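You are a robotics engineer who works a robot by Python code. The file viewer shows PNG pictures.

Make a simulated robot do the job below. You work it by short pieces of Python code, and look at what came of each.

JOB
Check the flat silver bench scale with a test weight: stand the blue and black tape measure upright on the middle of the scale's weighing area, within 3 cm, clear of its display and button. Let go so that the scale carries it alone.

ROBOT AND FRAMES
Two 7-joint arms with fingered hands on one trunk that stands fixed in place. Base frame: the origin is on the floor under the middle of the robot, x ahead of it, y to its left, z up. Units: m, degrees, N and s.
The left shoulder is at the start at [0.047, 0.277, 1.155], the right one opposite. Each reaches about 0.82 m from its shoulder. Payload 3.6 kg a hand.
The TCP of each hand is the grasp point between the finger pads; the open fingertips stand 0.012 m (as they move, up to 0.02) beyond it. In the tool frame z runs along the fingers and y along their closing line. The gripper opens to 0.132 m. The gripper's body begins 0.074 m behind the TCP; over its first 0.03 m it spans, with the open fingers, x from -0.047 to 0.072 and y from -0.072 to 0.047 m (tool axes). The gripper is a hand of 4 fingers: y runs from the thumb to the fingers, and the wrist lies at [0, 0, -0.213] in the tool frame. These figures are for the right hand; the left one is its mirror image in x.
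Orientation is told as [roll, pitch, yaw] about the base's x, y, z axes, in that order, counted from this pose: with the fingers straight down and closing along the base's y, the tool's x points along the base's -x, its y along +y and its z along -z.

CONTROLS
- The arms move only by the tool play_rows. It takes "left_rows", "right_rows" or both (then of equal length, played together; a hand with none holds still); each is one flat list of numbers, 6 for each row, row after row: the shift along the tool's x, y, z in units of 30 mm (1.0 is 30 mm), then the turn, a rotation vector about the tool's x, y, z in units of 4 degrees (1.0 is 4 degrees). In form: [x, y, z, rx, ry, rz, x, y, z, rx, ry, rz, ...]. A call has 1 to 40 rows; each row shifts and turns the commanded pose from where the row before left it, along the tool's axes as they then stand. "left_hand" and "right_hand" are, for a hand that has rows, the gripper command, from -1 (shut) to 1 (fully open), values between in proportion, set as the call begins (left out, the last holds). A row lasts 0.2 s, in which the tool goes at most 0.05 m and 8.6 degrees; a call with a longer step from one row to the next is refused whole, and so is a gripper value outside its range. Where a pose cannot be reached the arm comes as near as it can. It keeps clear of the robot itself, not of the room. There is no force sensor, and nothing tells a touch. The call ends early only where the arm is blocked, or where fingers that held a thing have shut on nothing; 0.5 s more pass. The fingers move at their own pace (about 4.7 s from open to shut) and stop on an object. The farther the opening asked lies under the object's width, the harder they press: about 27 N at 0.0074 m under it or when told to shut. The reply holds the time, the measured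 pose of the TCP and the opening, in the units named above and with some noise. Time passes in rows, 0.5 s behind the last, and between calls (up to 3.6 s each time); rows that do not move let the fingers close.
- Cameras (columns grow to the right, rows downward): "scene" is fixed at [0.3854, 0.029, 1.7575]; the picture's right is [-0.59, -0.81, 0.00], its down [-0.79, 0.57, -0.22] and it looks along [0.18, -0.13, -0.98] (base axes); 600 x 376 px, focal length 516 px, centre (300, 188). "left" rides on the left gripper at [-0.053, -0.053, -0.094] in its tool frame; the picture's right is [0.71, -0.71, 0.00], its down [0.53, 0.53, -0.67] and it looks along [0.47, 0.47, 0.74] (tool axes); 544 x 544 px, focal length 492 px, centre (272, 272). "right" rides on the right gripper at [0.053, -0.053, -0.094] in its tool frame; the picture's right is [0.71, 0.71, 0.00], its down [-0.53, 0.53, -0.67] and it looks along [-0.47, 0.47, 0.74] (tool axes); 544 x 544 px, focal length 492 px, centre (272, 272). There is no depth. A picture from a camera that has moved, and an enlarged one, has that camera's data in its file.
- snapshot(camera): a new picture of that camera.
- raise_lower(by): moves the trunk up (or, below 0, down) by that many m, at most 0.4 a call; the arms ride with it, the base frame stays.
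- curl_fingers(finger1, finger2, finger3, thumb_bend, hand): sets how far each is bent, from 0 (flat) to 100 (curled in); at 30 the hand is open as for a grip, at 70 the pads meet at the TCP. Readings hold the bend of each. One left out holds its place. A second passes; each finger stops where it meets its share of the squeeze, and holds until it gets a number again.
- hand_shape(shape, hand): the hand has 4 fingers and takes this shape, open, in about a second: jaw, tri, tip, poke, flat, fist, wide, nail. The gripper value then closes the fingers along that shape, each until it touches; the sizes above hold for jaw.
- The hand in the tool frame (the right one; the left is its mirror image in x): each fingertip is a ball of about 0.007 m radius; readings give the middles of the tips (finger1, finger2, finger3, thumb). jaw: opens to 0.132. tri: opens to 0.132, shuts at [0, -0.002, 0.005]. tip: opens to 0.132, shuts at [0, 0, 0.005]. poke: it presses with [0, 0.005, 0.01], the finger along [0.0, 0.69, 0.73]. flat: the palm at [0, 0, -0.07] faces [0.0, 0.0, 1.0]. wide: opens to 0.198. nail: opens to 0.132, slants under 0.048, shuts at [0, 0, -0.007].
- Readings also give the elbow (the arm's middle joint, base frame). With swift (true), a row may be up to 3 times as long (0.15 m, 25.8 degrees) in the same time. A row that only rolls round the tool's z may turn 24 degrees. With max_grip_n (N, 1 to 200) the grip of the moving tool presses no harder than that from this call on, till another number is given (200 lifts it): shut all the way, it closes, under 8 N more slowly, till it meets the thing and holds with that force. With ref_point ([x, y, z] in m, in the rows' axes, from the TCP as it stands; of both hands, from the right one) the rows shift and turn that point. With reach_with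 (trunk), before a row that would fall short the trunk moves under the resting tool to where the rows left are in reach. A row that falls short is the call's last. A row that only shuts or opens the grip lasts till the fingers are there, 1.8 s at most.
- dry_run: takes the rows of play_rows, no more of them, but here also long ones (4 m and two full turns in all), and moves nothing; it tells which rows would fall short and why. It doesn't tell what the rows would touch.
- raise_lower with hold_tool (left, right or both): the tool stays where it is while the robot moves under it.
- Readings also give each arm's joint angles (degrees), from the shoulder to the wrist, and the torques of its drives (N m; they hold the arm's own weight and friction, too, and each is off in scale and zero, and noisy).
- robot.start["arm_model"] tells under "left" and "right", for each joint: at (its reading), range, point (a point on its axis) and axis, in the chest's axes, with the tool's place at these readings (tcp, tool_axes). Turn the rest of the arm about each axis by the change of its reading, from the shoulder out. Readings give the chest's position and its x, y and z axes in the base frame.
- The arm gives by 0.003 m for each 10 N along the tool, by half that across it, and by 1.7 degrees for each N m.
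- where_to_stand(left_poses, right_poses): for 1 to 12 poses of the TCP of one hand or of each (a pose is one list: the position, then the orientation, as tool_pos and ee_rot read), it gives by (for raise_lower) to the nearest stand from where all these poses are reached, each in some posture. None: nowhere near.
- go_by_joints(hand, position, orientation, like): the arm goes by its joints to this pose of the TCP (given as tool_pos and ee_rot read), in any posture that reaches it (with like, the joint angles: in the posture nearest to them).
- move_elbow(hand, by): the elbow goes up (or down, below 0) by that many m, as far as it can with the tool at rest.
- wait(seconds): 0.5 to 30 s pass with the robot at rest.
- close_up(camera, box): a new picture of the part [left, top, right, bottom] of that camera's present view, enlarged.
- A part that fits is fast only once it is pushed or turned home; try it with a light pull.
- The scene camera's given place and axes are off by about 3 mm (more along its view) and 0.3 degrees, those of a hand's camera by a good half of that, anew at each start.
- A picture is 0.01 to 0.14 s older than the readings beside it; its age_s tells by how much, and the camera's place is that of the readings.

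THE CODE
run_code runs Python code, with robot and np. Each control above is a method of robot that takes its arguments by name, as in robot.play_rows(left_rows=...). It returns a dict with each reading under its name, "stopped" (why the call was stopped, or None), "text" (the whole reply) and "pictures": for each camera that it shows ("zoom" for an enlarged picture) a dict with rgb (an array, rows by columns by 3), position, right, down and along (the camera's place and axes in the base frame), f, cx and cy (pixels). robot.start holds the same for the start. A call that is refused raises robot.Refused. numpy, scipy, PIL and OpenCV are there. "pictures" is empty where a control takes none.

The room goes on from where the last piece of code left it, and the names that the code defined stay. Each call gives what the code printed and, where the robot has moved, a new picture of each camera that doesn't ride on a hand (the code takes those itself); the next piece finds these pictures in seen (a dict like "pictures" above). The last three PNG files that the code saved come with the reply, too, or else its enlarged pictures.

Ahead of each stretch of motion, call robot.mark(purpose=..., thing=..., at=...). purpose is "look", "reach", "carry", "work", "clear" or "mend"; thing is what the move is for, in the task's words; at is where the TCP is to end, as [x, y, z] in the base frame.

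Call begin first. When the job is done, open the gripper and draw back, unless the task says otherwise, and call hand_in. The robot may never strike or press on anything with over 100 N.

Request:
begin()

```text
The code runs in /workdir/runs/start0.
clock: 0.0
left_tool_pos: [0.4046, 0.1106, 1.0008]
left_ee_rot: [-0.1, 0.0, 0.1]
left_gripper_width: 0.1318
left_shape: jaw
left_bend: [30.0, 30.0, 30.0, 30.0]
left_fingertips: [[-0.073, -0.0002, 0.0052], [-0.0001, 0.0734, 0.0051], [0.0725, 0.0005, 0.0051], [0.0002, -0.0726, 0.0049]]
left_joint angles: [84.4, 42.9, -61.0, 108.7, -85.8, 99.5, -6.9]
left_joint torques: [13.05, 2.34, 4.5, -0.72, 0.04, -0.17, 0.12]
left_elbow: [0.3404, 0.3917, 1.1628]
right_tool_pos: [0.5062, -0.3068, 1.0272]
right_ee_rot: [0.1, 0.0, 0.0]
right_gripper_width: 0.1321
right_shape: jaw
right_bend: [30.0, 30.0, 30.0, 30.0]
right_fingertips: [[0.0723, -0.0007, 0.0043], [0.0005, 0.0731, 0.0053], [-0.0719, 0.0002, 0.0052], [0.0, -0.073, 0.0049]]
right_joint angles: [70.1, 56.2, -40.0, 89.2, 84.0, -112.7, -46.1]
right_joint torques: [16.35, 4.78, 6.06, -0.19, -0.37, -0.16, 0.39]
right_elbow: [0.2904, -0.4705, 1.1322]
trunk travel left (down, up): [-0.415, 0.261]
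chest position: [0.0085, 0.0, 1.138]
chest axes: [[0.9994, -0.0002, -0.0333], [0.0002, 1.0, 0.0], [0.0333, 0.0, 0.9994]]
at 0 s; pictures: scene
```

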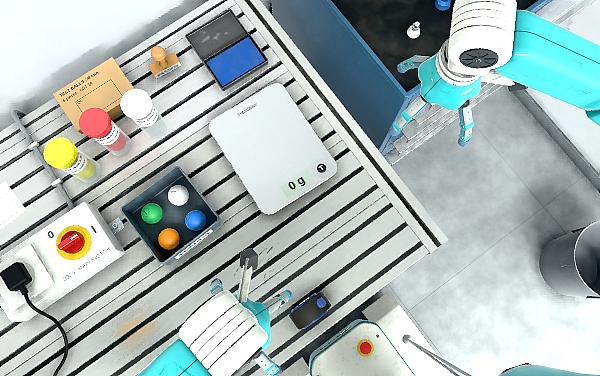

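```python
from PIL import Image
import json
print(robot.start.keys())
print(robot.start['arm_model'])
def save(p,name,scale=1):
    im=Image.fromarray(np.asarray(p['rgb']).astype(np.uint8))
    if scale!=1: im=im.resize((int(im.width*scale),int(im.height*scale)),Image.LANCZOS)
    im.save(name)
s=robot.snapshot(camera='scene'); S0=s['pictures']['scene']
print({k:v for k,v in S0.items() if k!='rgb'})
z=robot.close_up(camera='scene',box=[270,270,350,350]); Z1=z['pictures']['zoom']; save(Z1,'z1.png')
print({k:v for k,v in Z1.items() if k!='rgb'},Z1['rgb'].shape)
z=robot.close_up(camera='scene',box=[195,70,355,230]); Z2=z['pictures']['zoom']; save(Z2,'z2.png')
l=robot.snapshot(camera='left'); L0=l['pictures']['left']; save(L0,'l0.png')
```

```text
dict_keys(['stopped', 'text', 'clock', 'left_tool_pos', 'left_ee_rot', 'left_gripper_width', 'left_shape', 'left_bend', 'left_fingertips', 'left_joint angles', 'left_joint torques', 'left_elbow', 'right_tool_pos', 'right_ee_rot', 'right_gripper_width', 'right_shape', 'right_bend', 'right_fingertips', 'right_joint angles', 'right_joint torques', 'right_elbow', 'trunk travel left (down, up)', 'chest position', 'chest axes', 'pictures', 'arm_model'])
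{'left': {'at': [84.44, 42.88, -60.95, 108.72, -85.77, 99.52, -6.94], 'range': [[-66.0, 170.0], [-23.0, 147.0], [-147.0, 147.0], [2.0, 144.0], [-164.0, 164.0], [-115.0, 115.0], [-172.0, 172.0]], 'point': [[0.0188, 0.2146, 0.0015], [0.0388, 0.2773, 0.0188], [0.1227, 0.3184, 0.0231], [0.331, 0.3887, 0.0387], [0.3702, 0.3024, 0.0574], [0.3925, 0.1106, 0.0906], [0.3943, 0.1106, 0.0356]], 'axis': [[0.0003, -0.9553, -0.2955], [0.0959, -0.2941, 0.9509], [-0.8969, -0.4399, -0.0456], [0.1258, -0.1549, -0.9799], [-0.1137, 0.979, -0.1693], [0.9921, 0.1209, 0.033], [-0.0333, 0.0, 0.9994]], 'slides': [False, False, False, False, False, False, False], 'tcp': [0.3995, 0.1106, -0.1222], 'tool_axes': [[-0.9994, 0.0, -0.0333], [0.0, 1.0, 0.0], [0.0333, 0.0, -0.9994]]}, 'right': {'at': [70.1, 56.2, -40.03, 89.2, 84.02, -112.72, -46.1], 'range': [[-66.0, 170.0], [-23.0, 147.0], [-147.0, 147.0], [2.0, 144.0], [-164.0, 164.0], [-115.0, 115.0], [-172.0, 172.0]], 'point': [[0.0188, -0.2146, 0.0015], [0.0377, -0.2787, 0.0142], [0.1061, -0.3423, 0.008], [0.2844, -0.4717, 0.0055], [0.3654, -0.4328, 0.0411], [0.4929, -0.3075, 0.121], [0.4948, -0.3075, 0.066]], 'axis': [[-0.0003, -0.9553, 0.2955], [-0.3395, -0.2779, -0.8986], [0.7307, -0.6795, -0.0659], [-0.2352, -0.3412, 0.9101], [0.6511, 0.64, 0.4082], [0.6933, -0.7203, 0.0236], [0.0336, -0.0004, -0.9994]], 'slides': [False, False, False, False, False, False, False], 'tcp': [0.5001, -0.3076, -0.0918], 'tool_axes': [[-0.9994, -0.0004, -0.0336], [-0.0003, 1.0, -0.0004], [0.0336, -0.0004, -0.9994]]}}
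{'position': array([0.3854, 0.029 , 1.7575]), 'right': array([-0.5883, -0.8087,  0.    ]), 'down': array([-0.789 ,  0.574 , -0.2192]), 'along': array([ 0.1773, -0.1289, -0.9757]), 'f': 516.5, 'cx': 300.0, 'cy': 188.0, 'age_s': 0.083}
{'position': array([0.3854, 0.029 , 1.7575]), 'right': array([-0.5883, -0.8087,  0.    ]), 'down': array([-0.789 ,  0.574 , -0.2192]), 'along': array([ 0.1773, -0.1289, -0.9757]), 'f': 2427.7, 'cx': 253.0, 'cy': -385.4, 'age_s': 0.083} (376, 600, 3)
at 0 s; pictures: z1.png, z2.png, l0.png
```

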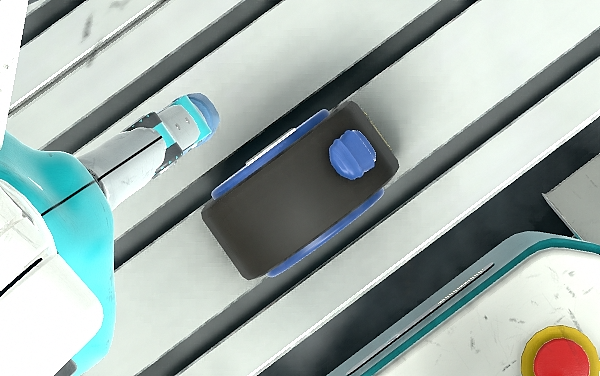

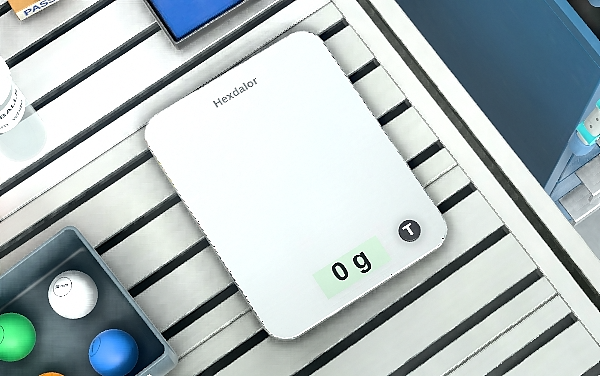

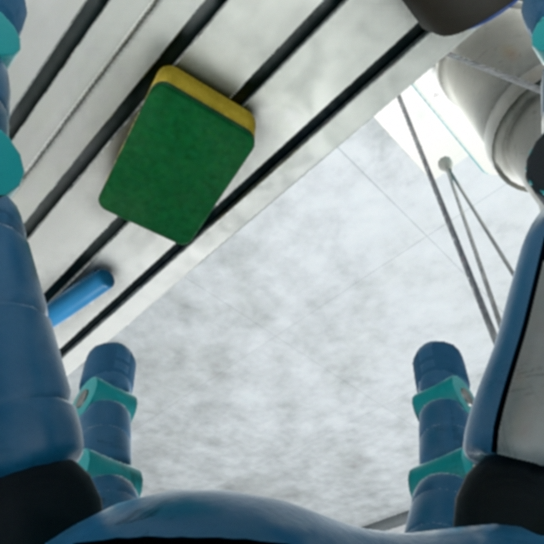

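```python
r=robot.snapshot(camera='right'); R0=r['pictures']['right']; save(R0,'r0.png')
save(S0,'s0.png',2.5); save(L0,'l0.png',2)
for P in (L0,R0): print({k:v for k,v in P.items() if k!='rgb'})
def ray(P,u,v):
    d=np.array(P['along'])+np.array(P['right'])*(u-P['cx'])/P['f']+np.array(P['down'])*(v-P['cy'])/P['f']
    return np.array(P['position']),d/np.linalg.norm(d)
def atz(P,u,v,z):
    o,d=ray(P,u,v); return o+d*(z-o[2])/d[2]
def proj(P,X):
    d=np.array(X)-np.array(P['position']); zz=d@np.array(P['along'])
    return np.array([P['cx']+P['f']*(d@np.array(P['right']))/zz,P['cy']+P['f']*(d@np.array(P['down']))/zz])
def tri(*obs):
    A=np.zeros((3,3));b=np.zeros(3);rs=[]
    for P,u,v in obs:
        o,d=ray(P,u,v);M=np.eye(3)-np.outer(d,d);A+=M;b+=M@o;rs.append((M,o))
    X=np.linalg.solve(A,b);return X,[np.linalg.norm(M@(X-o)) for M,o in rs]
```

```text
{'position': array([0.458 , 0.0574, 1.0947]), 'right': array([-7.084e-01, -7.058e-01,  6.000e-04]), 'down': array([-0.524 ,  0.5265,  0.6694]), 'along': array([-0.4728,  0.4739, -0.7428]), 'f': 491.6, 'cx': 272.0, 'cy': 272.0, 'age_s': 0.049}
{'position': array([ 0.4524, -0.3612,  1.121 ]), 'right': array([-7.048e-01,  7.094e-01,  2.000e-04]), 'down': array([0.5274, 0.5237, 0.669 ]), 'along': array([ 0.4745,  0.4717, -0.7432]), 'f': 491.6, 'cx': 272.0, 'cy': 272.0, 'age_s': 0.035}
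at 0 s; pictures: r0.png, s0.png, l0.png
```

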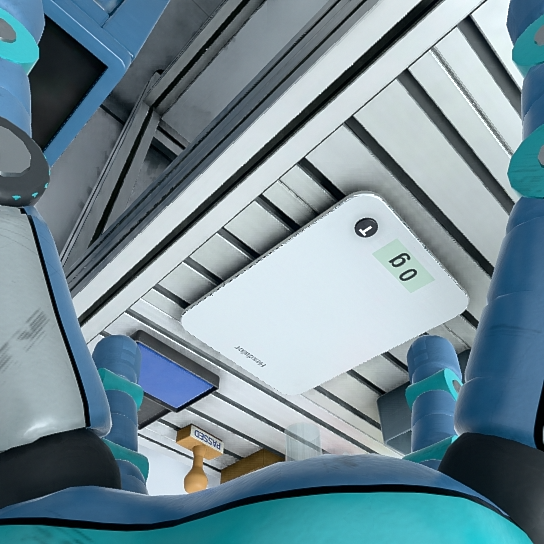

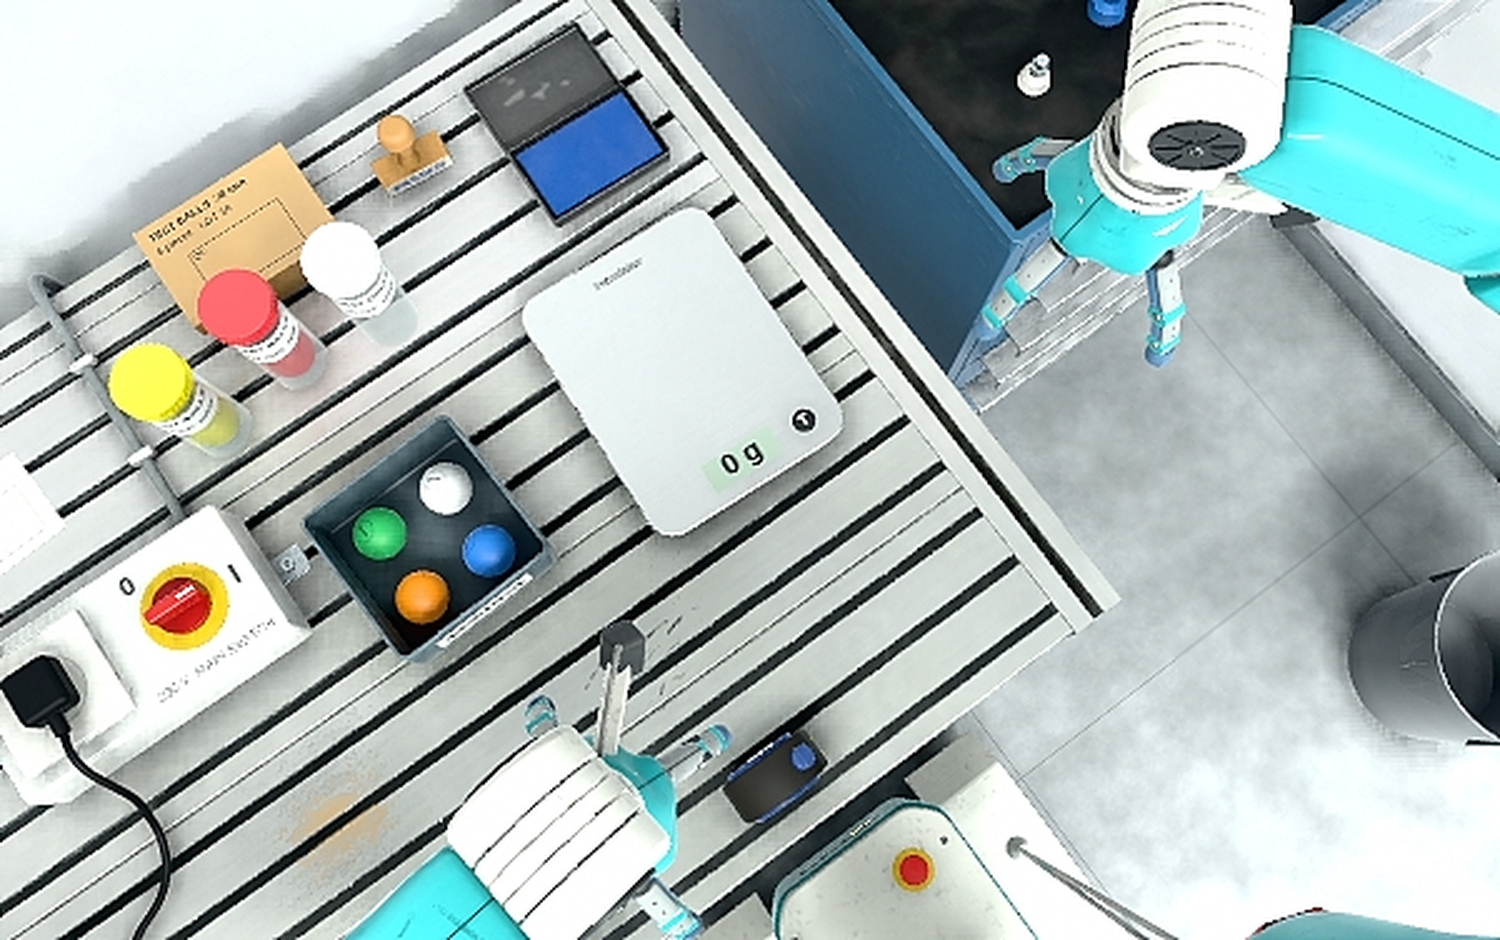

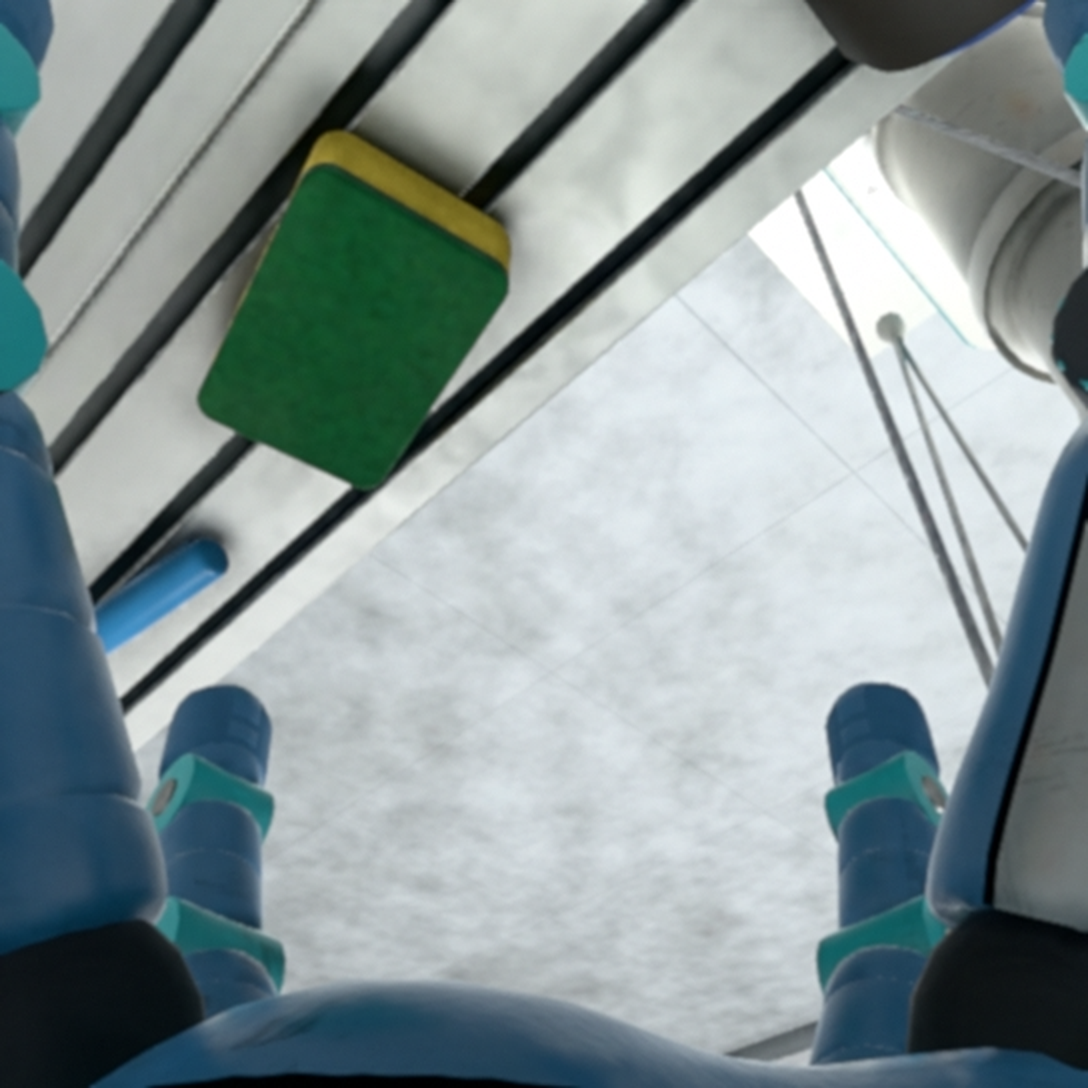

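```python
print(tri((R0,366,227),(Z2,409,231)))
print(tri((R0,251,356),(Z2,235,92)))
print(tri((R0,408,275),(Z2,340,271)))
z=robot.close_up(camera='right',box=[160,130,490,420]); RZ=z['pictures']['zoom']; save(RZ,'rz.png',2)
z=robot.close_up(camera='scene',box=[270,60,450,260]); Z3=z['pictures']['zoom']; save(Z3,'z3.png',2)
z=robot.close_up(camera='scene',box=[280,280,342,342]); Z4=z['pictures']['zoom']; save(Z4,'z4.png',2)
```

```text
(array([ 0.56290457, -0.1499815 ,  0.81725561]), [np.float64(0.00043370840140543866), np.float64(0.0004337084014052862)])
(array([ 0.74164741, -0.10430451,  0.81648082]), [np.float64(0.0011019404468560771), np.float64(0.0011019404468561485)])
(array([ 0.56870537, -0.08599412,  0.81795267]), [np.float64(0.00035590456619772617), np.float64(0.00035590456619765797)])
at 0 s; pictures: rz.png, z3.png, z4.png
```

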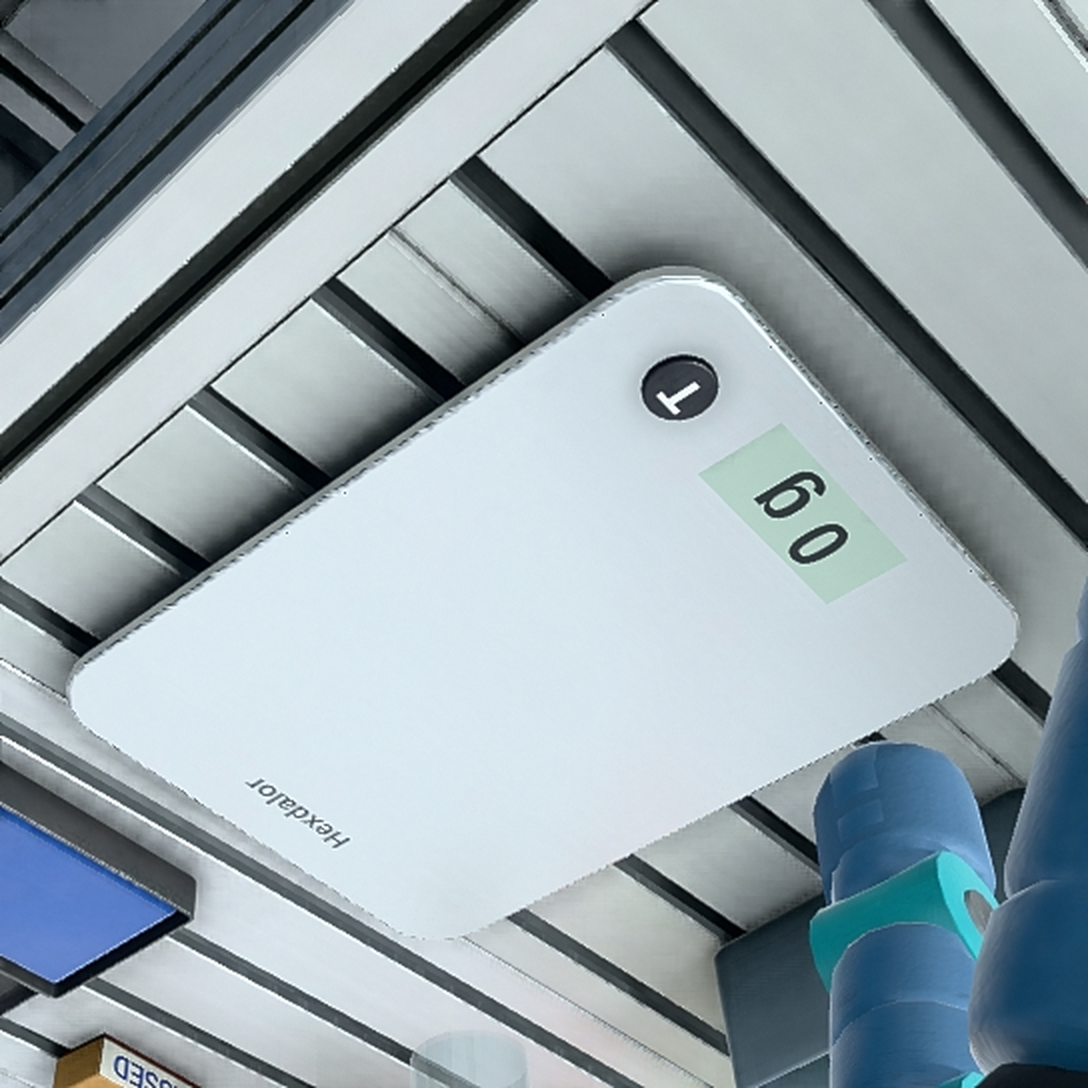

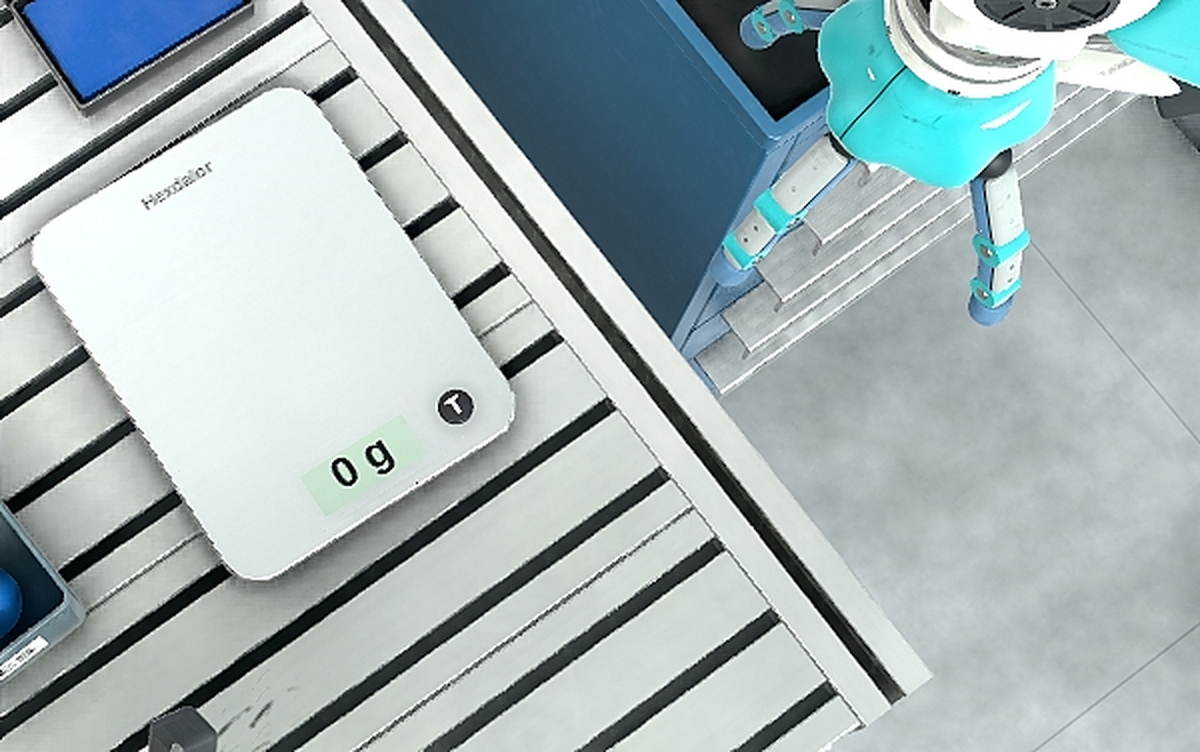

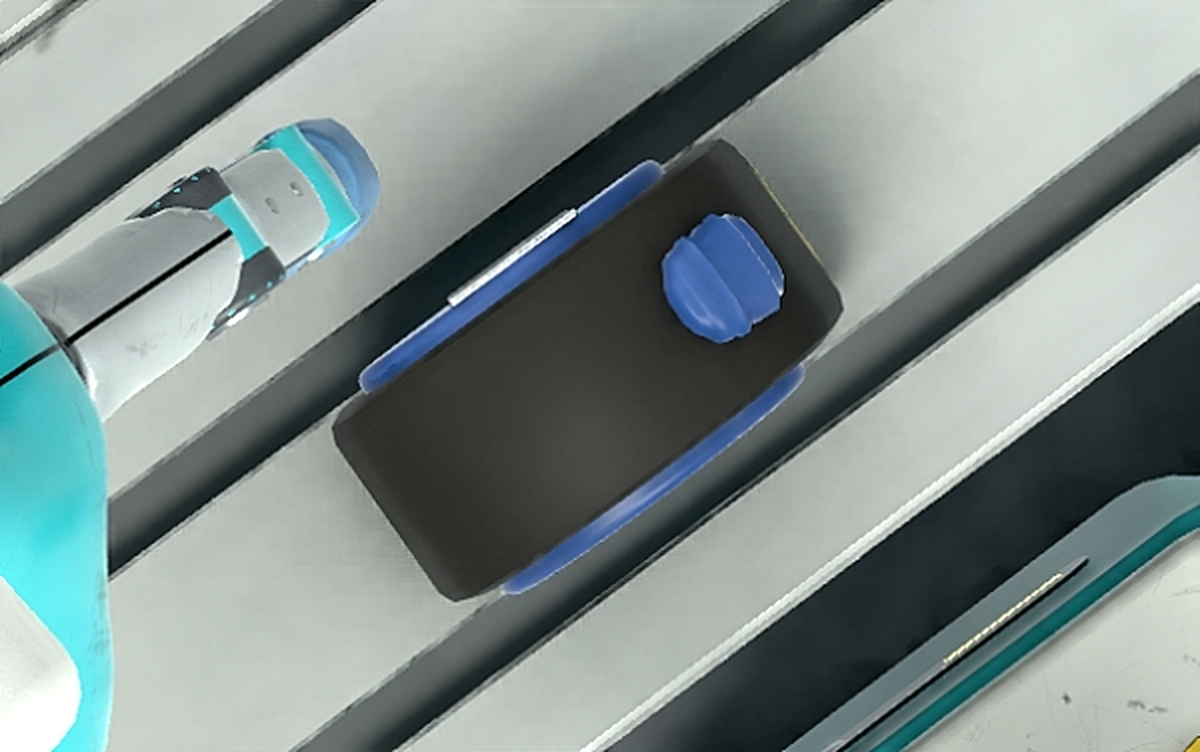

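```python
print('table',tri((RZ,392/2,230/2),(Z3,533/2,301/2)))
print(tri((RZ,607/2,45/2),(Z3,607/2,398/2)))
print(tri((RZ,480/2,153/2),(Z3,565/2,342/2)))
print(tri((RZ,311/2,298/2),(Z3,503/2,263/2)))
# rectified top view
import cv2
def rect(P,z,x0,x1,y0,y1,res=0.0004):
    xs=np.arange(x1,x0,-res); ys=np.arange(y1,y0,-res)
    X,Y=np.meshgrid(xs,ys,indexing='ij')
    D=np.stack([X,Y,np.full_like(X,z)],-1)-np.array(P['position'])
    zz=D@np.array(P['along'])
    u=P['cx']+P['f']*(D@np.array(P['right']))/zz-0.5; v=P['cy']+P['f']*(D@np.array(P['down']))/zz-0.5
    return cv2.remap(np.asarray(P['rgb']).astype(np.uint8),u.astype(np.float32),v.astype(np.float32),cv2.INTER_CUBIC)
a=rect(Z2,0.817,0.5,0.8,-0.24,0.04); b=rect(RZ,0.817,0.5,0.8,-0.24,0.04)
Image.fromarray(np.hstack([a,b])).save('rect.png')
for zt in (0.80,0.835,0.87):
    print(zt,[np.round(atz(Z4,u/2,v/2,zt)[:2],4) for u,v in [(330,420),(455,605),(725,135),(848,310),(722,278),(510,257),(660,500)]])
```

```text
table (array([ 0.58791202, -0.21960927,  0.79999274]), [np.float64(0.0004147263249703752), np.float64(0.0004147263249703138)])
(array([ 0.52464375, -0.21914268,  0.79956364]), [np.float64(0.00018051909144596565), np.float64(0.0001805190914459527)])
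(array([ 0.56064147, -0.21967191,  0.79986555]), [np.float64(0.0004446062495594163), np.float64(0.0004446062495594356)])
(array([ 0.6140811 , -0.21974638,  0.79951987]), [np.float64(4.621018962324217e-05), np.float64(4.6210189623367274e-05)])
0.8 [array([0.3823, 0.0564]), array([0.35 , 0.057]), array([ 0.3812, -0.0158]), array([ 0.3499, -0.0153]), array([ 0.3646, -0.0029]), array([0.3857, 0.0208]), array([0.3443, 0.0236])]
0.835 [array([0.3825, 0.0554]), array([0.3513, 0.0559]), array([ 0.3813, -0.0141]), array([ 0.3512, -0.0137]), array([ 0.3654, -0.0018]), array([0.3857, 0.0211]), array([0.3458, 0.0238])]
0.87 [array([0.3826, 0.0544]), array([0.3526, 0.0549]), array([ 0.3815, -0.0125]), array([ 0.3525, -0.0121]), array([ 0.3662, -0.0006]), array([0.3857, 0.0214]), array([0.3473, 0.024 ])]
at 0 s; pictures: rect.png
```

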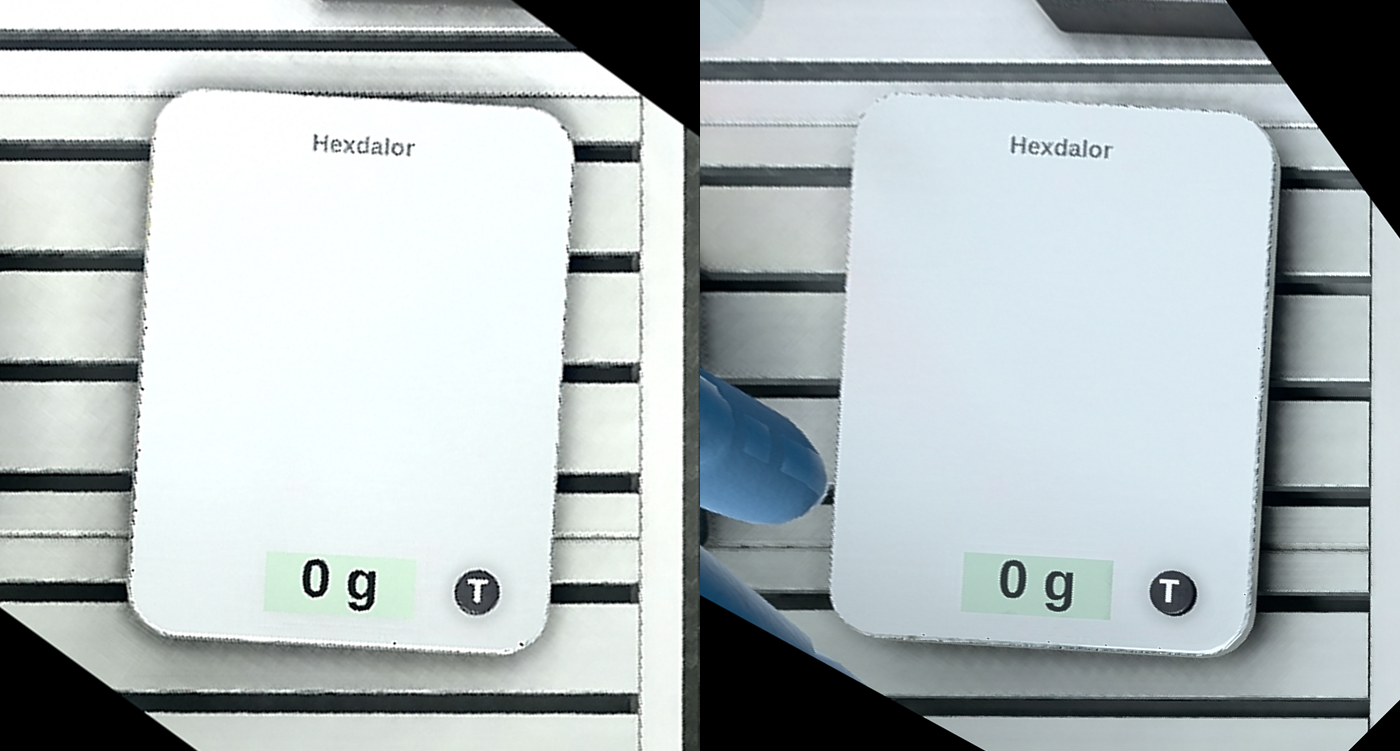

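```python
for hand in ('left','right'):
  for yaw in (0,90,-90):
    try:
        r=robot.where_to_stand(**{hand+'_poses':[[0.366,0.021,0.838,0,0,yaw],[0.366,0.021,0.93,0,0,yaw],[0.668,-0.101,0.855,0,0,yaw],[0.668,-0.101,0.93,0,0,yaw]]})
        print(hand,yaw,r['text'][:600])
    except Exception as e: print(hand,yaw,e)
```

```text
left 0 by: None
left 90 by: None
left -90 by: None
right 0 by: None
right 90 by: None
right -90 by: None
at 0 s; pictures: scene
```

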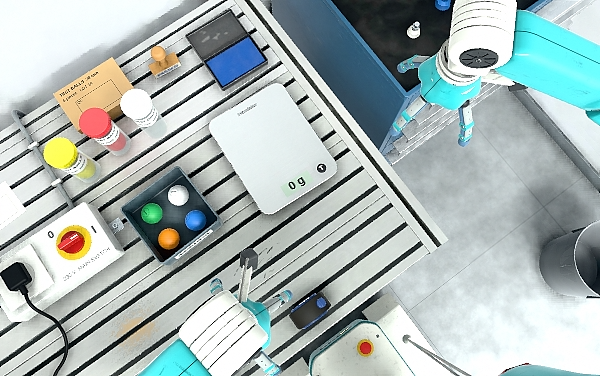

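```python
from scipy.spatial.transform import Rotation as Rot
R0m=np.diag([-1.,1,-1])
def Rof(rpy): return Rot.from_euler('xyz',rpy,degrees=True).as_matrix()@R0m
def rpyof(R): return Rot.from_matrix(R@R0m.T).as_euler('xyz',degrees=True)
def wts(hand,poses):
    r=robot.where_to_stand(**{hand+'_poses':[[float(x) for x in p] for p in poses]}); return r['text'][:200].replace('\n',' ')
for hand in ('left','right'):
  for pitch in (0,-10,-20,-30,-45):
    print(hand,pitch,np.round(Rof([0,pitch,0])[:,2],2),'pick',wts(hand,[[0.366,0.021,0.838,0,pitch,0]]),'place',wts(hand,[[0.668,-0.101,0.855,0,pitch,0]]))
```

```text
left 0 [ 0.  0. -1.] pick by: 0.0 place by: None
left -10 [ 0.17  0.   -0.98] pick by: 0.0 place by: None
left -20 [ 0.34  0.   -0.94] pick by: 0.0 place by: None
left -30 [ 0.5   0.   -0.87] pick by: 0.0 place by: None
left -45 [ 0.71  0.   -0.71] pick by: 0.0 place by: None
right 0 [ 0.  0. -1.] pick by: -0.1 place by: None
right -10 [ 0.17  0.   -0.98] pick by: 0.0 place by: None
right -20 [ 0.34  0.   -0.94] pick by: 0.0 place by: -0.2
right -30 [ 0.5   0.   -0.87] pick by: 0.0 place by: -0.2
right -45 [ 0.71  0.   -0.71] pick by: 0.0 place by: -0.2
at 0 s; pictures: scene
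```

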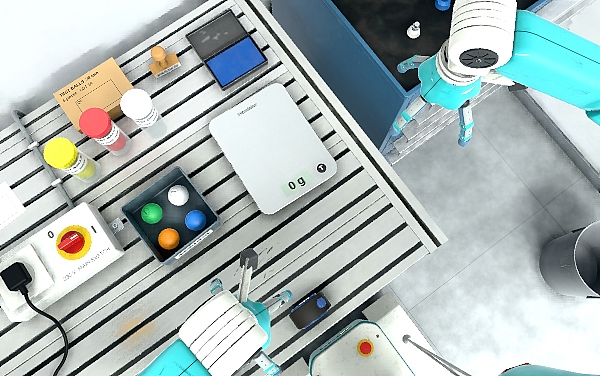

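```python
from scipy.optimize import least_squares
AM=robot.start['arm_model']
cp=np.array(robot.start['chest position']); cR=np.array(robot.start['chest axes']).T
def fk(hand,q,cp=cp,cR=cR):
    m=AM[hand];R=np.eye(3);t=np.zeros(3);pts=[]
    for i in range(7):
        a=np.array(m['axis'][i]);a/=np.linalg.norm(a);p=np.array(m['point'][i])
        pts.append(cp+cR@(R@p+t))
        Ri=Rot.from_rotvec(a*np.radians(q[i]-m['at'][i])).as_matrix()
        t=t+R@(p-Ri@p);R=R@Ri
    return cp+cR@(R@np.array(m['tcp'])+t), cR@R@np.array(m['tool_axes']).T, pts
qR0=np.array(robot.start['right_joint angles'])
print(fk('right',qR0)[:2])
def ik(hand,p,R,q0,w=0.0003):
    lo,hi=np.array(AM[hand]['range']).T
    def f(q):
        P,Q,_=fk(hand,q); return np.r_[(P-p)*10,Rot.from_matrix(Q@R.T).as_rotvec()*2,(q-q0)*w]
    s=least_squares(f,np.clip(q0,lo+.1,hi-.1),bounds=(lo,hi)); return s.x,np.linalg.norm(s.fun[:6])
def Rlean(az,lean,yaw0):
    # start from down with yaw0 relative to lean azimuth, lean toward azimuth az
    return Rot.from_euler('z',az,degrees=True).as_matrix()@Rot.from_euler('y',-lean,degrees=True).as_matrix()@Rof([0,0,yaw0])
def rows_between(p0,Ra,p1,Rb):
    return list(Ra.T@(np.array(p1)-np.array(p0))/0.03)+list(np.degrees(Rot.from_matrix(Ra.T@Rb).as_rotvec())/4)
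def rows_of(poses):
    out=[]
    for (p0,Ra),(p1,Rb) in zip(poses[:-1],poses[1:]): out+=rows_between(p0,Ra,p1,Rb)
    return [float(x) for x in out]
pR=np.array(robot.start['right_tool_pos']);RR=Rof(robot.start['right_ee_rot'])
for lean in (20,25,30):
  for az,y0 in ((89,0),(89,-90),(89,180)):
    Rg=Rlean(az,lean,y0); Rp=Rlean(15,lean,y0)
    pg=np.array([0.366,0.021,0.845]);pp=np.array([0.668,-0.101,0.862])
    q1,e1=ik('right',pg,Rg,qR0);q2,e2=ik('right',pp,Rp,q1)
    print(lean,y0,np.round(q1),round(e1,3),np.round(q2),round(e2,3))
    poses=[(pR,RR),(pg-0.08*Rg[:,2],Rg),(pg,Rg),(pg+[0,-0.01,0.05],Rg),(pp+[0,0,0.03],Rp),(pp,Rp)]
    try: print('   ',robot.dry_run(right_rows=rows_of(poses))['text'][:600])
    except Exception as e: print(e)
```

```text
(array([ 0.50532434, -0.30767334,  1.02975402]), array([[-9.99918746e-01,  6.89289650e-05,  1.13030249e-03],
       [-1.79361911e-05,  1.00000014e+00, -1.55356642e-05],
       [-1.13046230e-03,  1.52216559e-06, -9.99918726e-01]]))
20 0 [ 61.  25. -63. 107.  66. -80. -93.] 0.0 [ 76.  17. -57.  43.  61. -70. -67.] 0.0
    every row is in reach
right fingertips at the last pose, as now bent (base frame): [[0.603, -0.119, 0.834], [0.649, -0.032, 0.858], [0.733, -0.084, 0.883], [0.687, -0.172, 0.858]]
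20 -90 [ 52.  19. -54. 106.  58. -90.  -8.] 0.0 [ 73.  14. -45.  43.  50. -74.  21.] 0.001
    every row is in reach
right fingertips at the last pose, as now bent (base frame): [[0.649, -0.032, 0.858], [0.733, -0.084, 0.883], [0.687, -0.171, 0.858], [0.602, -0.119, 0.833]]
20 180 [  39.    5.  -38.  106.   43. -107.   68.] 0.0 [ 69.   8. -25.  42.  31. -80. 104.] 0.001
    every row is in reach
right fingertips at the last pose, as now bent (base frame): [[0.733, -0.084, 0.883], [0.687, -0.171, 0.858], [0.603, -0.119, 0.834], [0.649, -0.031, 0.858]]
25 0 [ 58.  27. -62. 108.  65. -76. -95.] 0.0 [ 72.  20. -55.  52.  55. -69. -62.] 0.0
    every row is in reach
right fingertips at the last pose, as now bent (base frame): [[0.605, -0.119, 0.828], [0.65, -0.032, 0.858], [0.731, -0.085, 0.889], [0.687, -0.172, 0.858]]
25 -90 [ 49.  20. -52. 108.  58. -87. -11.] 0.0 [ 68.  16. -43.  52.  44. -73.  24.] 0.0
    every row is in reach
right fingertips at the last pose, as now bent (base frame): [[0.65, -0.032, 0.858], [0.732, -0.085, 0.889], [0.687, -0.171, 0.858], [0.605, -0.119, 0.827]]
25 180 [  36.    6.  -37.  107.   44. -103.   66.] 0.0 [ 63.   8. -23.  52.  27. -79. 106.] 0.0
    every row is in reach
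right fingertips at the last pose, as now bent (base frame): [[0.732, -0.085, 0.889], [0.687, -0.171, 0.858], [0.605, -0.119, 0.828], [0.65, -0.031, 0.858]]
30 0 [ 55.  29. -61. 110.  65. -71. -97.] 0.0 [ 68.  22. -53.  59.  48. -67. -58.] 0.0
    every row is in reach
right fingertips at the last pose, as now bent (base frame): [[0.609, -0.118, 0.823], [0.65, -0.032, 0.858], [0.729, -0.085, 0.895], [0.688, -0.172, 0.859]]
30 -90 [ 45.  22. -50. 110.  58. -83. -13.] 0.0 [ 63.  17. -40.  59.  38. -72.  26.] 0.0
    every row is in reach
right fingertips at the last pose, as now bent (base frame): [[0.65, -0.032, 0.858], [0.729, -0.085, 0.895], [0.688, -0.171, 0.859], [0.608, -0.118, 0.822]]
30 180 [ 33.   7. -35. 109.  45. -99.  64.] 0.0 [ 59.   8. -21.  59.  22. -77. 106.] 0.0
    every row is in reach
right fingertips at the last pose, as now bent (base frame): [[0.729, -0.085, 0.895], [0.688, -0.171, 0.859], [0.609, -0.118, 0.823], [0.65, -0.031, 0.858]]
at 0 s; pictures: scene
```

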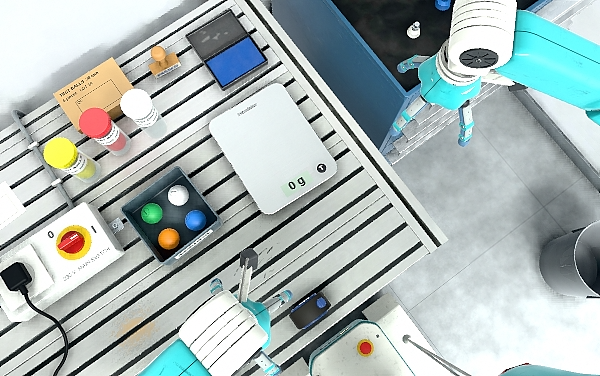

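```python
print('bin corner',tri((S0,406,96),(R0,122,64)))
LEAN=24
Rg=Rlean(89,LEAN,0); pg=np.array([0.366,0.0165,0.851])
ppre=pg-0.07*Rg[:,2]+[0,-0.005,0]
def hand_pts(p,R,r,mirror=1):
    P=[]
    for a in (0,90,180,270):
        c,s=np.cos(np.radians(a)),np.sin(np.radians(a))
        for t in np.linspace(0,1,8):
            rr=0.036+(r-0.036)*t+0.012*np.sin(np.pi*t); P.append(([rr*c,rr*s,-0.07+0.08*t],0.009))
    for zz in np.linspace(-0.1,-0.21,6): P.append(([0,0,zz],0.047))
    P.append(([0.053*mirror,-0.053,-0.1],0.02))
    return np.array([p+R@np.array(x) for x,_ in P]),np.array([x for _,x in P])
LP,Lr=hand_pts(np.array(robot.start['left_tool_pos']),Rof([0,0,0]),0.073,-1)
def clr(p,R,r):
    A,a=hand_pts(p,R,r); return (np.linalg.norm(A[:,None]-LP[None],axis=2)-a[:,None]-Lr[None]).min()
def ease(n,ramp=3):
    v=np.array([min(1,(i+1)/(ramp),(n-i)/(ramp)) for i in range(n)]); return np.r_[0,np.cumsum(v)/v.sum()]
def slerp(Ra,Rb,t): return Ra@Rot.from_rotvec(t*Rot.from_matrix(Ra.T@Rb).as_rotvec()).as_matrix()
def bez(P,t):
    P=[np.array(p,float) for p in P]
    while len(P)>1: P=[a*(1-t)+b*t for a,b in zip(P[:-1],P[1:])]
    return P[0]
path=[(bez([pR,[0.40,-0.13,0.985],ppre],t),slerp(RR,Rg,t)) for t in ease(14)]
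print([round(clr(p,R,0.058),3) for p,R in path]); print([round(clr(ppre+(pg-ppre)*t,Rg,0.058),3) for t in np.linspace(0,1,6)])
rows=rows_of(path); A=np.array(rows).reshape(-1,6); print(np.linalg.norm(A[:,:3],axis=1).max()*.03,np.linalg.norm(A[:,3:],axis=1).max()*4)
print(ppre,robot.dry_run(right_rows=rows)['text'])
```

```text
bin corner (array([ 0.57431677, -0.35294502,  0.8550899 ]), [np.float64(0.0010901843759283955), np.float64(0.001090184375928653)])
[np.float64(0.283), np.float64(0.273), np.float64(0.25), np.float64(0.218), np.float64(0.189), np.float64(0.164), np.float64(0.143), np.float64(0.126), np.float64(0.103), np.float64(0.074), np.float64(0.049), np.float64(0.031), np.float64(0.024), np.float64(0.026), np.float64(0.029)]
[np.float64(0.029), np.float64(0.032), np.float64(0.035), np.float64(0.032), np.float64(0.031), np.float64(0.03)]
0.033352126844922926 7.624991187248231
[ 0.3655031  -0.01696723  0.91494818] every row is in reach
right fingertips at the last pose, as now bent (base frame): [[0.363, -0.082, 0.882], [0.292, -0.015, 0.911], [0.365, 0.05, 0.94], [0.437, -0.017, 0.911]]
at 0 s; pictures: scene
```

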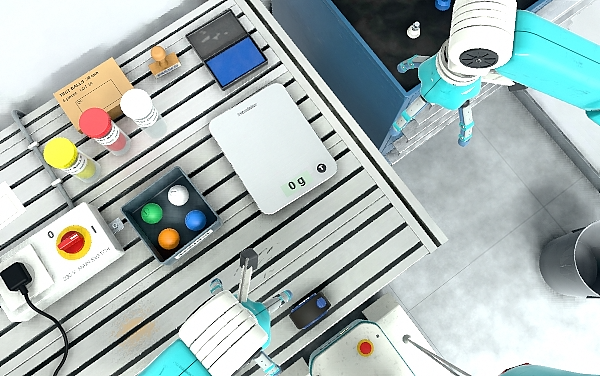

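```python
path=[(bez([pR,[0.395,-0.13,0.95],ppre],t),slerp(RR,Rg,t)) for t in ease(14)]
print(min(clr(p,R,0.058) for p,R in path))
robot.mark(purpose='reach',thing='blue and black tape measure',at=[float(x) for x in pg])
r=robot.play_rows(right_rows=rows_of(path),right_hand=0.53); print(r['text'])
R1=robot.snapshot(camera='right')['pictures']['right']; save(R1,'r1.png',2)
```

```text
0.027160870822446073
clock: 4.0
left_tool_pos: [0.4046, 0.111, 1.0009]
left_ee_rot: [-0.1, 0.0, 0.1]
left_gripper_width: 0.1318
left_shape: jaw
left_bend: [30.0, 30.0, 30.0, 30.0]
left_fingertips: [[-0.073, -0.0002, 0.0052], [-0.0001, 0.0734, 0.0051], [0.0725, 0.0005, 0.0051], [0.0002, -0.0726, 0.0049]]
left_joint angles: [84.6, 42.9, -60.8, 108.7, -85.6, 99.6, -7.0]
left_joint torques: [13.15, 2.44, 4.59, -0.64, 0.04, -0.17, 0.12]
left_elbow: [0.3394, 0.3874, 1.1651]
right_tool_pos: [0.3644, -0.0176, 0.9151]
right_ee_rot: [0.4, -23.7, 88.9]
right_gripper_width: 0.0997
right_shape: jaw
right_bend: [39.0, 39.0, 39.0, 40.0]
right_fingertips: [[0.0578, -0.0003, 0.0045], [0.0006, 0.0565, 0.0047], [-0.0571, 0.0002, 0.005], [-0.0001, -0.0583, 0.005]]
right_joint angles: [66.2, 36.3, -59.2, 117.1, 77.2, -78.3, -90.4]
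right_joint torques: [15.31, 2.33, 6.41, 0.58, -0.38, -0.01, 0.41]
right_elbow: [0.3271, -0.3892, 1.0581]
right joints allow a turn about the tool's z of: [280.0, -80.0]
trunk travel left (down, up): [-0.415, 0.261]
chest position: [0.0088, -0.0003, 1.1364]
chest axes: [[0.9994, -0.0001, -0.0337], [0.0001, 1.0, 0.0], [0.0337, 0.0, 0.9994]]
at 4 s; pictures: scene, r1.png
```

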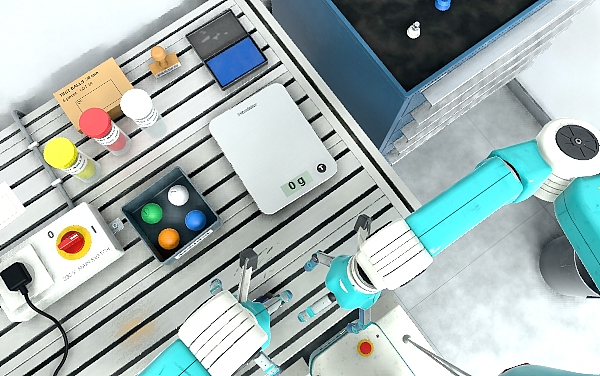

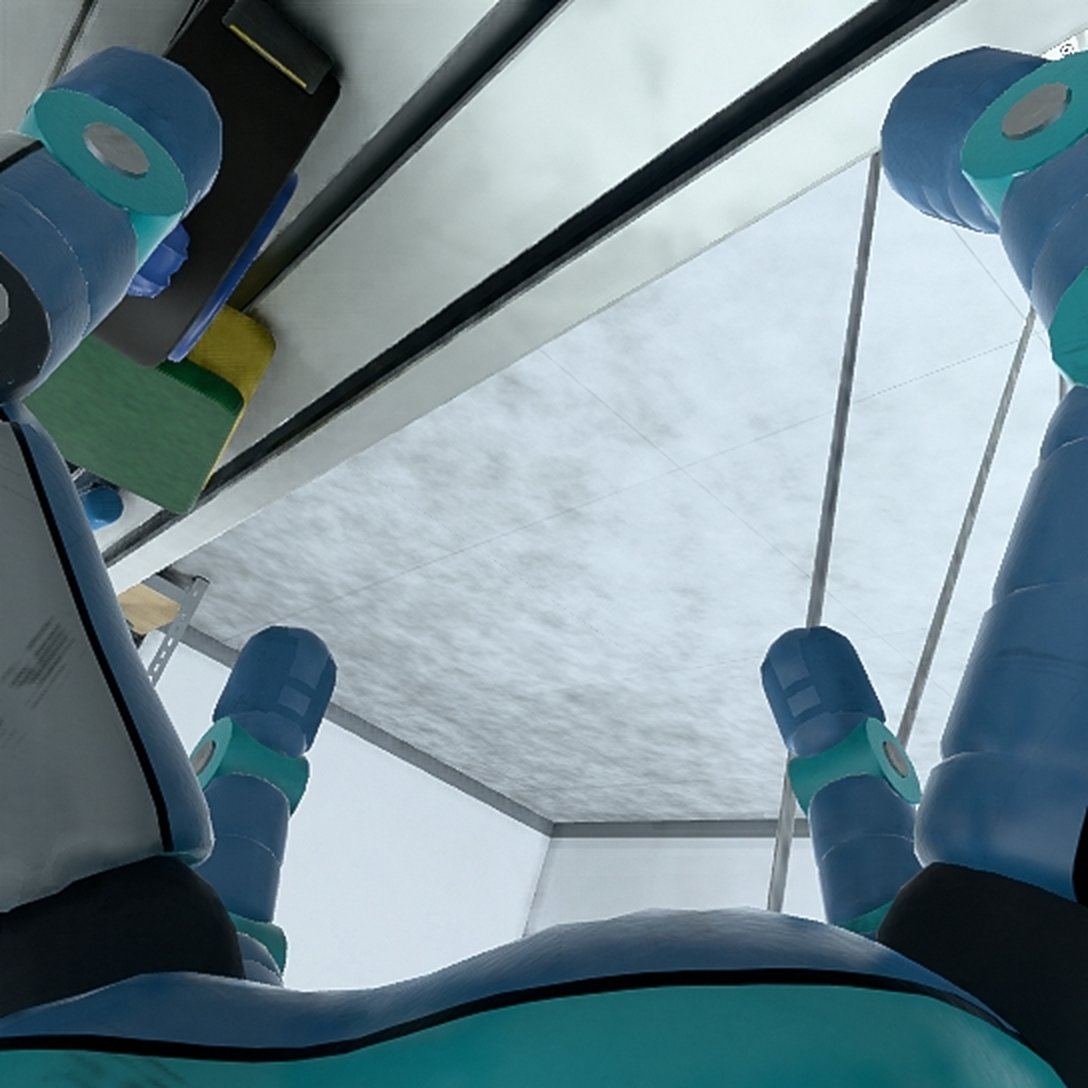

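```python
print({k:v for k,v in R1.items() if k!='rgb'})
print('expected',proj(R1,[0.366,0.021,0.835])*2, proj(R1,[0.35,-0.015,0.80])*2)
print('corner',atz(R1,340/2,80/2,0.80),atz(R1,250/2,0,0.80))
Z5=robot.close_up(camera='scene',box=[240,260,340,350])['pictures']['zoom']; save(Z5,'z5.png',2)
L1=robot.snapshot(camera='left')['pictures']['left']; save(L1,'l1.png',2)
```

```text
{'position': array([ 0.4159, -0.1057,  0.9788]), 'right': array([-0.719 , -0.6355, -0.2815]), 'down': array([-0.5187,  0.221 ,  0.8259]), 'along': array([-0.4626,  0.7398, -0.4885]), 'f': 491.6, 'cx': 272.0, 'cy': 272.0, 'age_s': 0.024}
expected [522.1348117  202.98815698] [757.06122479  47.19294082]
corner [0.40093306 0.06165103 0.8       ] [0.42407765 0.06194378 0.8       ]
at 4 s; pictures: z5.png, l1.png
```

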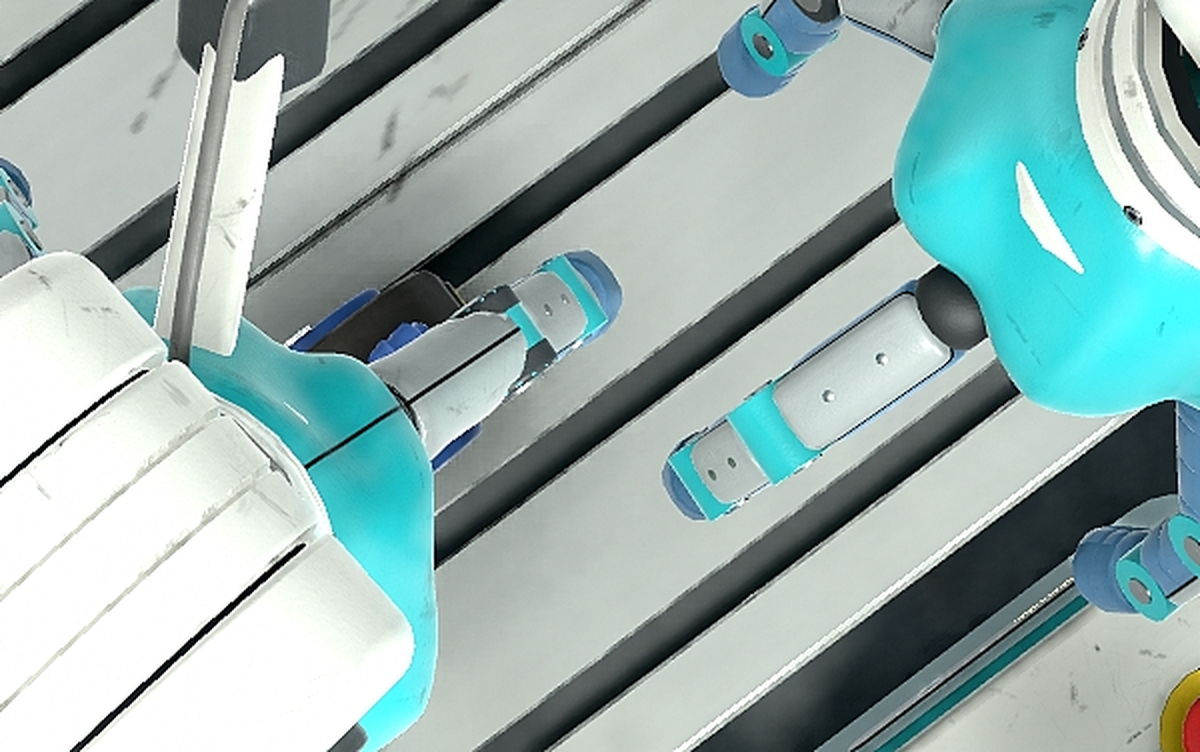

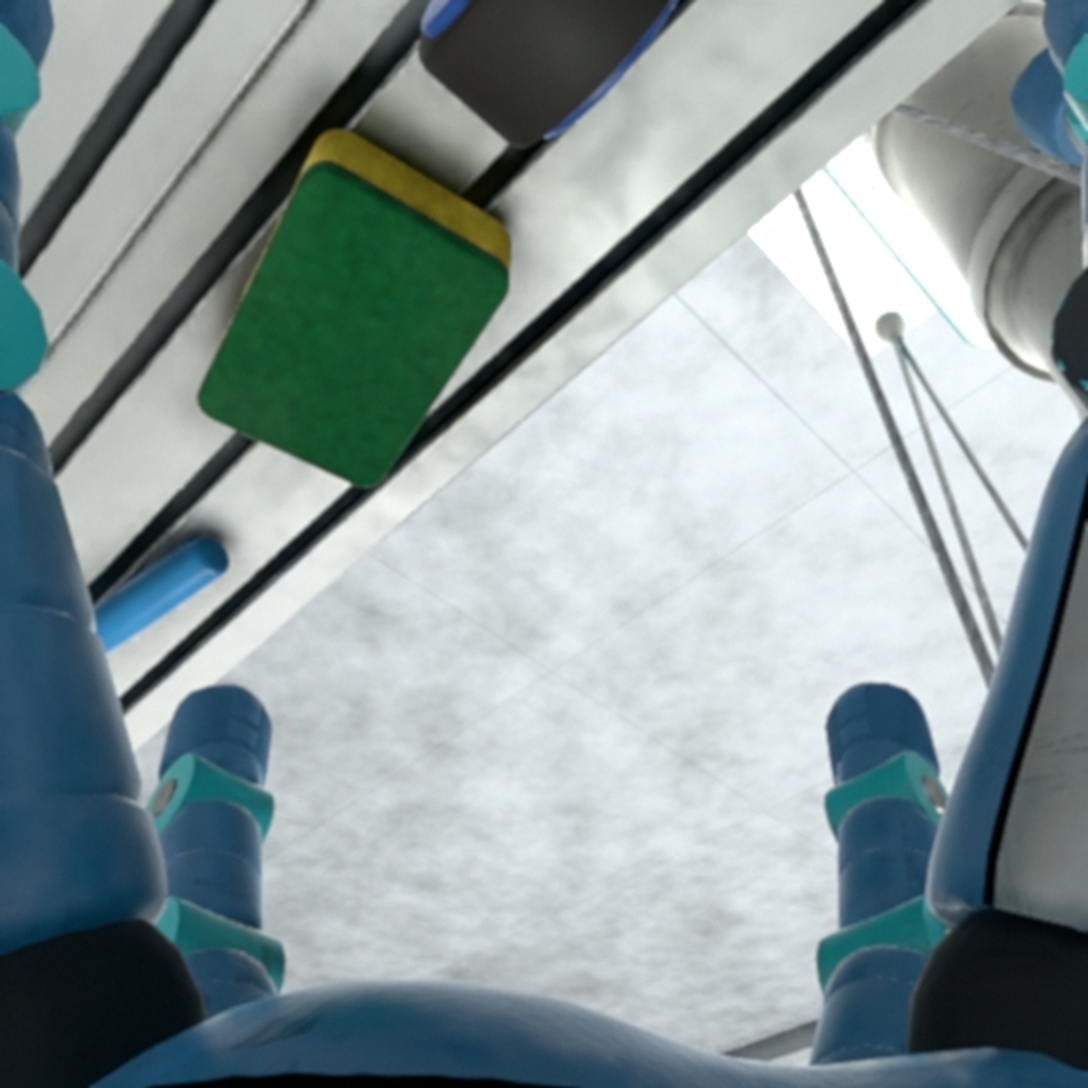

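```python
from PIL import ImageDraw
print('hook end',tri((Z5,449/2,283/2),(R1,224/2,20/2)))
print('hook',atz(R1,224/2,20/2,0.809),atz(R1,310/2,93/2,0.809))
def tape_model(c,yaw,z0=0.80,Rr=0.0345,H=0.0345):
    Rz=Rot.from_euler('z',yaw,degrees=True).as_matrix(); L=[]
    th=np.linspace(0,2*np.pi,50)
    for x,rr in ((-0.0135,Rr),(0.0135,Rr),(-0.018,0.027),(0.018,0.027)):
        L.append([np.array([c[0],c[1],z0])+Rz@np.array([x,rr*np.cos(t),H+rr*np.sin(t)]) for t in th])
    L.append([np.array([c[0],c[1],z0])+Rz@np.array(p) for p in [(-.0155,-Rr,H),(-.0155,-Rr,0),(.0155,-Rr,0),(.0155,-Rr,H)]])
    return L
def overlay(P,L,name,sc=2):
    im=Image.fromarray(np.asarray(P['rgb']).astype(np.uint8)); im=im.resize((im.width*sc,im.height*sc),Image.LANCZOS); d=ImageDraw.Draw(im)
    for l in L: d.line([tuple(proj(P,X)*sc) for X in l],fill=(255,0,0),width=1)
    im.save(name); return im
M=tape_model((0.417,0.096),-1)
a=overlay(R1,M,'o1.png').crop((0,0,544,544)); b=overlay(L1,M,'o2.png').crop((300,0,844,544)); c=overlay(L0,tape_model((0.367,0.021),-1),'o2.png').crop((544,0,1088,544))
Image.fromarray(np.hstack([np.array(a),np.array(b),np.array(c)])).save('o1.png'); overlay(Z5,M,'o2.png'); overlay(Z4,tape_model((0.367,0.021),-1),'o3.png')
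```

```text
hook end (array([0.4274362 , 0.05931528, 0.81222363]), [np.float64(0.002009904273566903), np.float64(0.0020099042735668505)])
hook [0.42560756 0.06243757 0.809     ] [0.40453934 0.0618352  0.809     ]
at 4 s; pictures: o1.png, o2.png, o3.png
```

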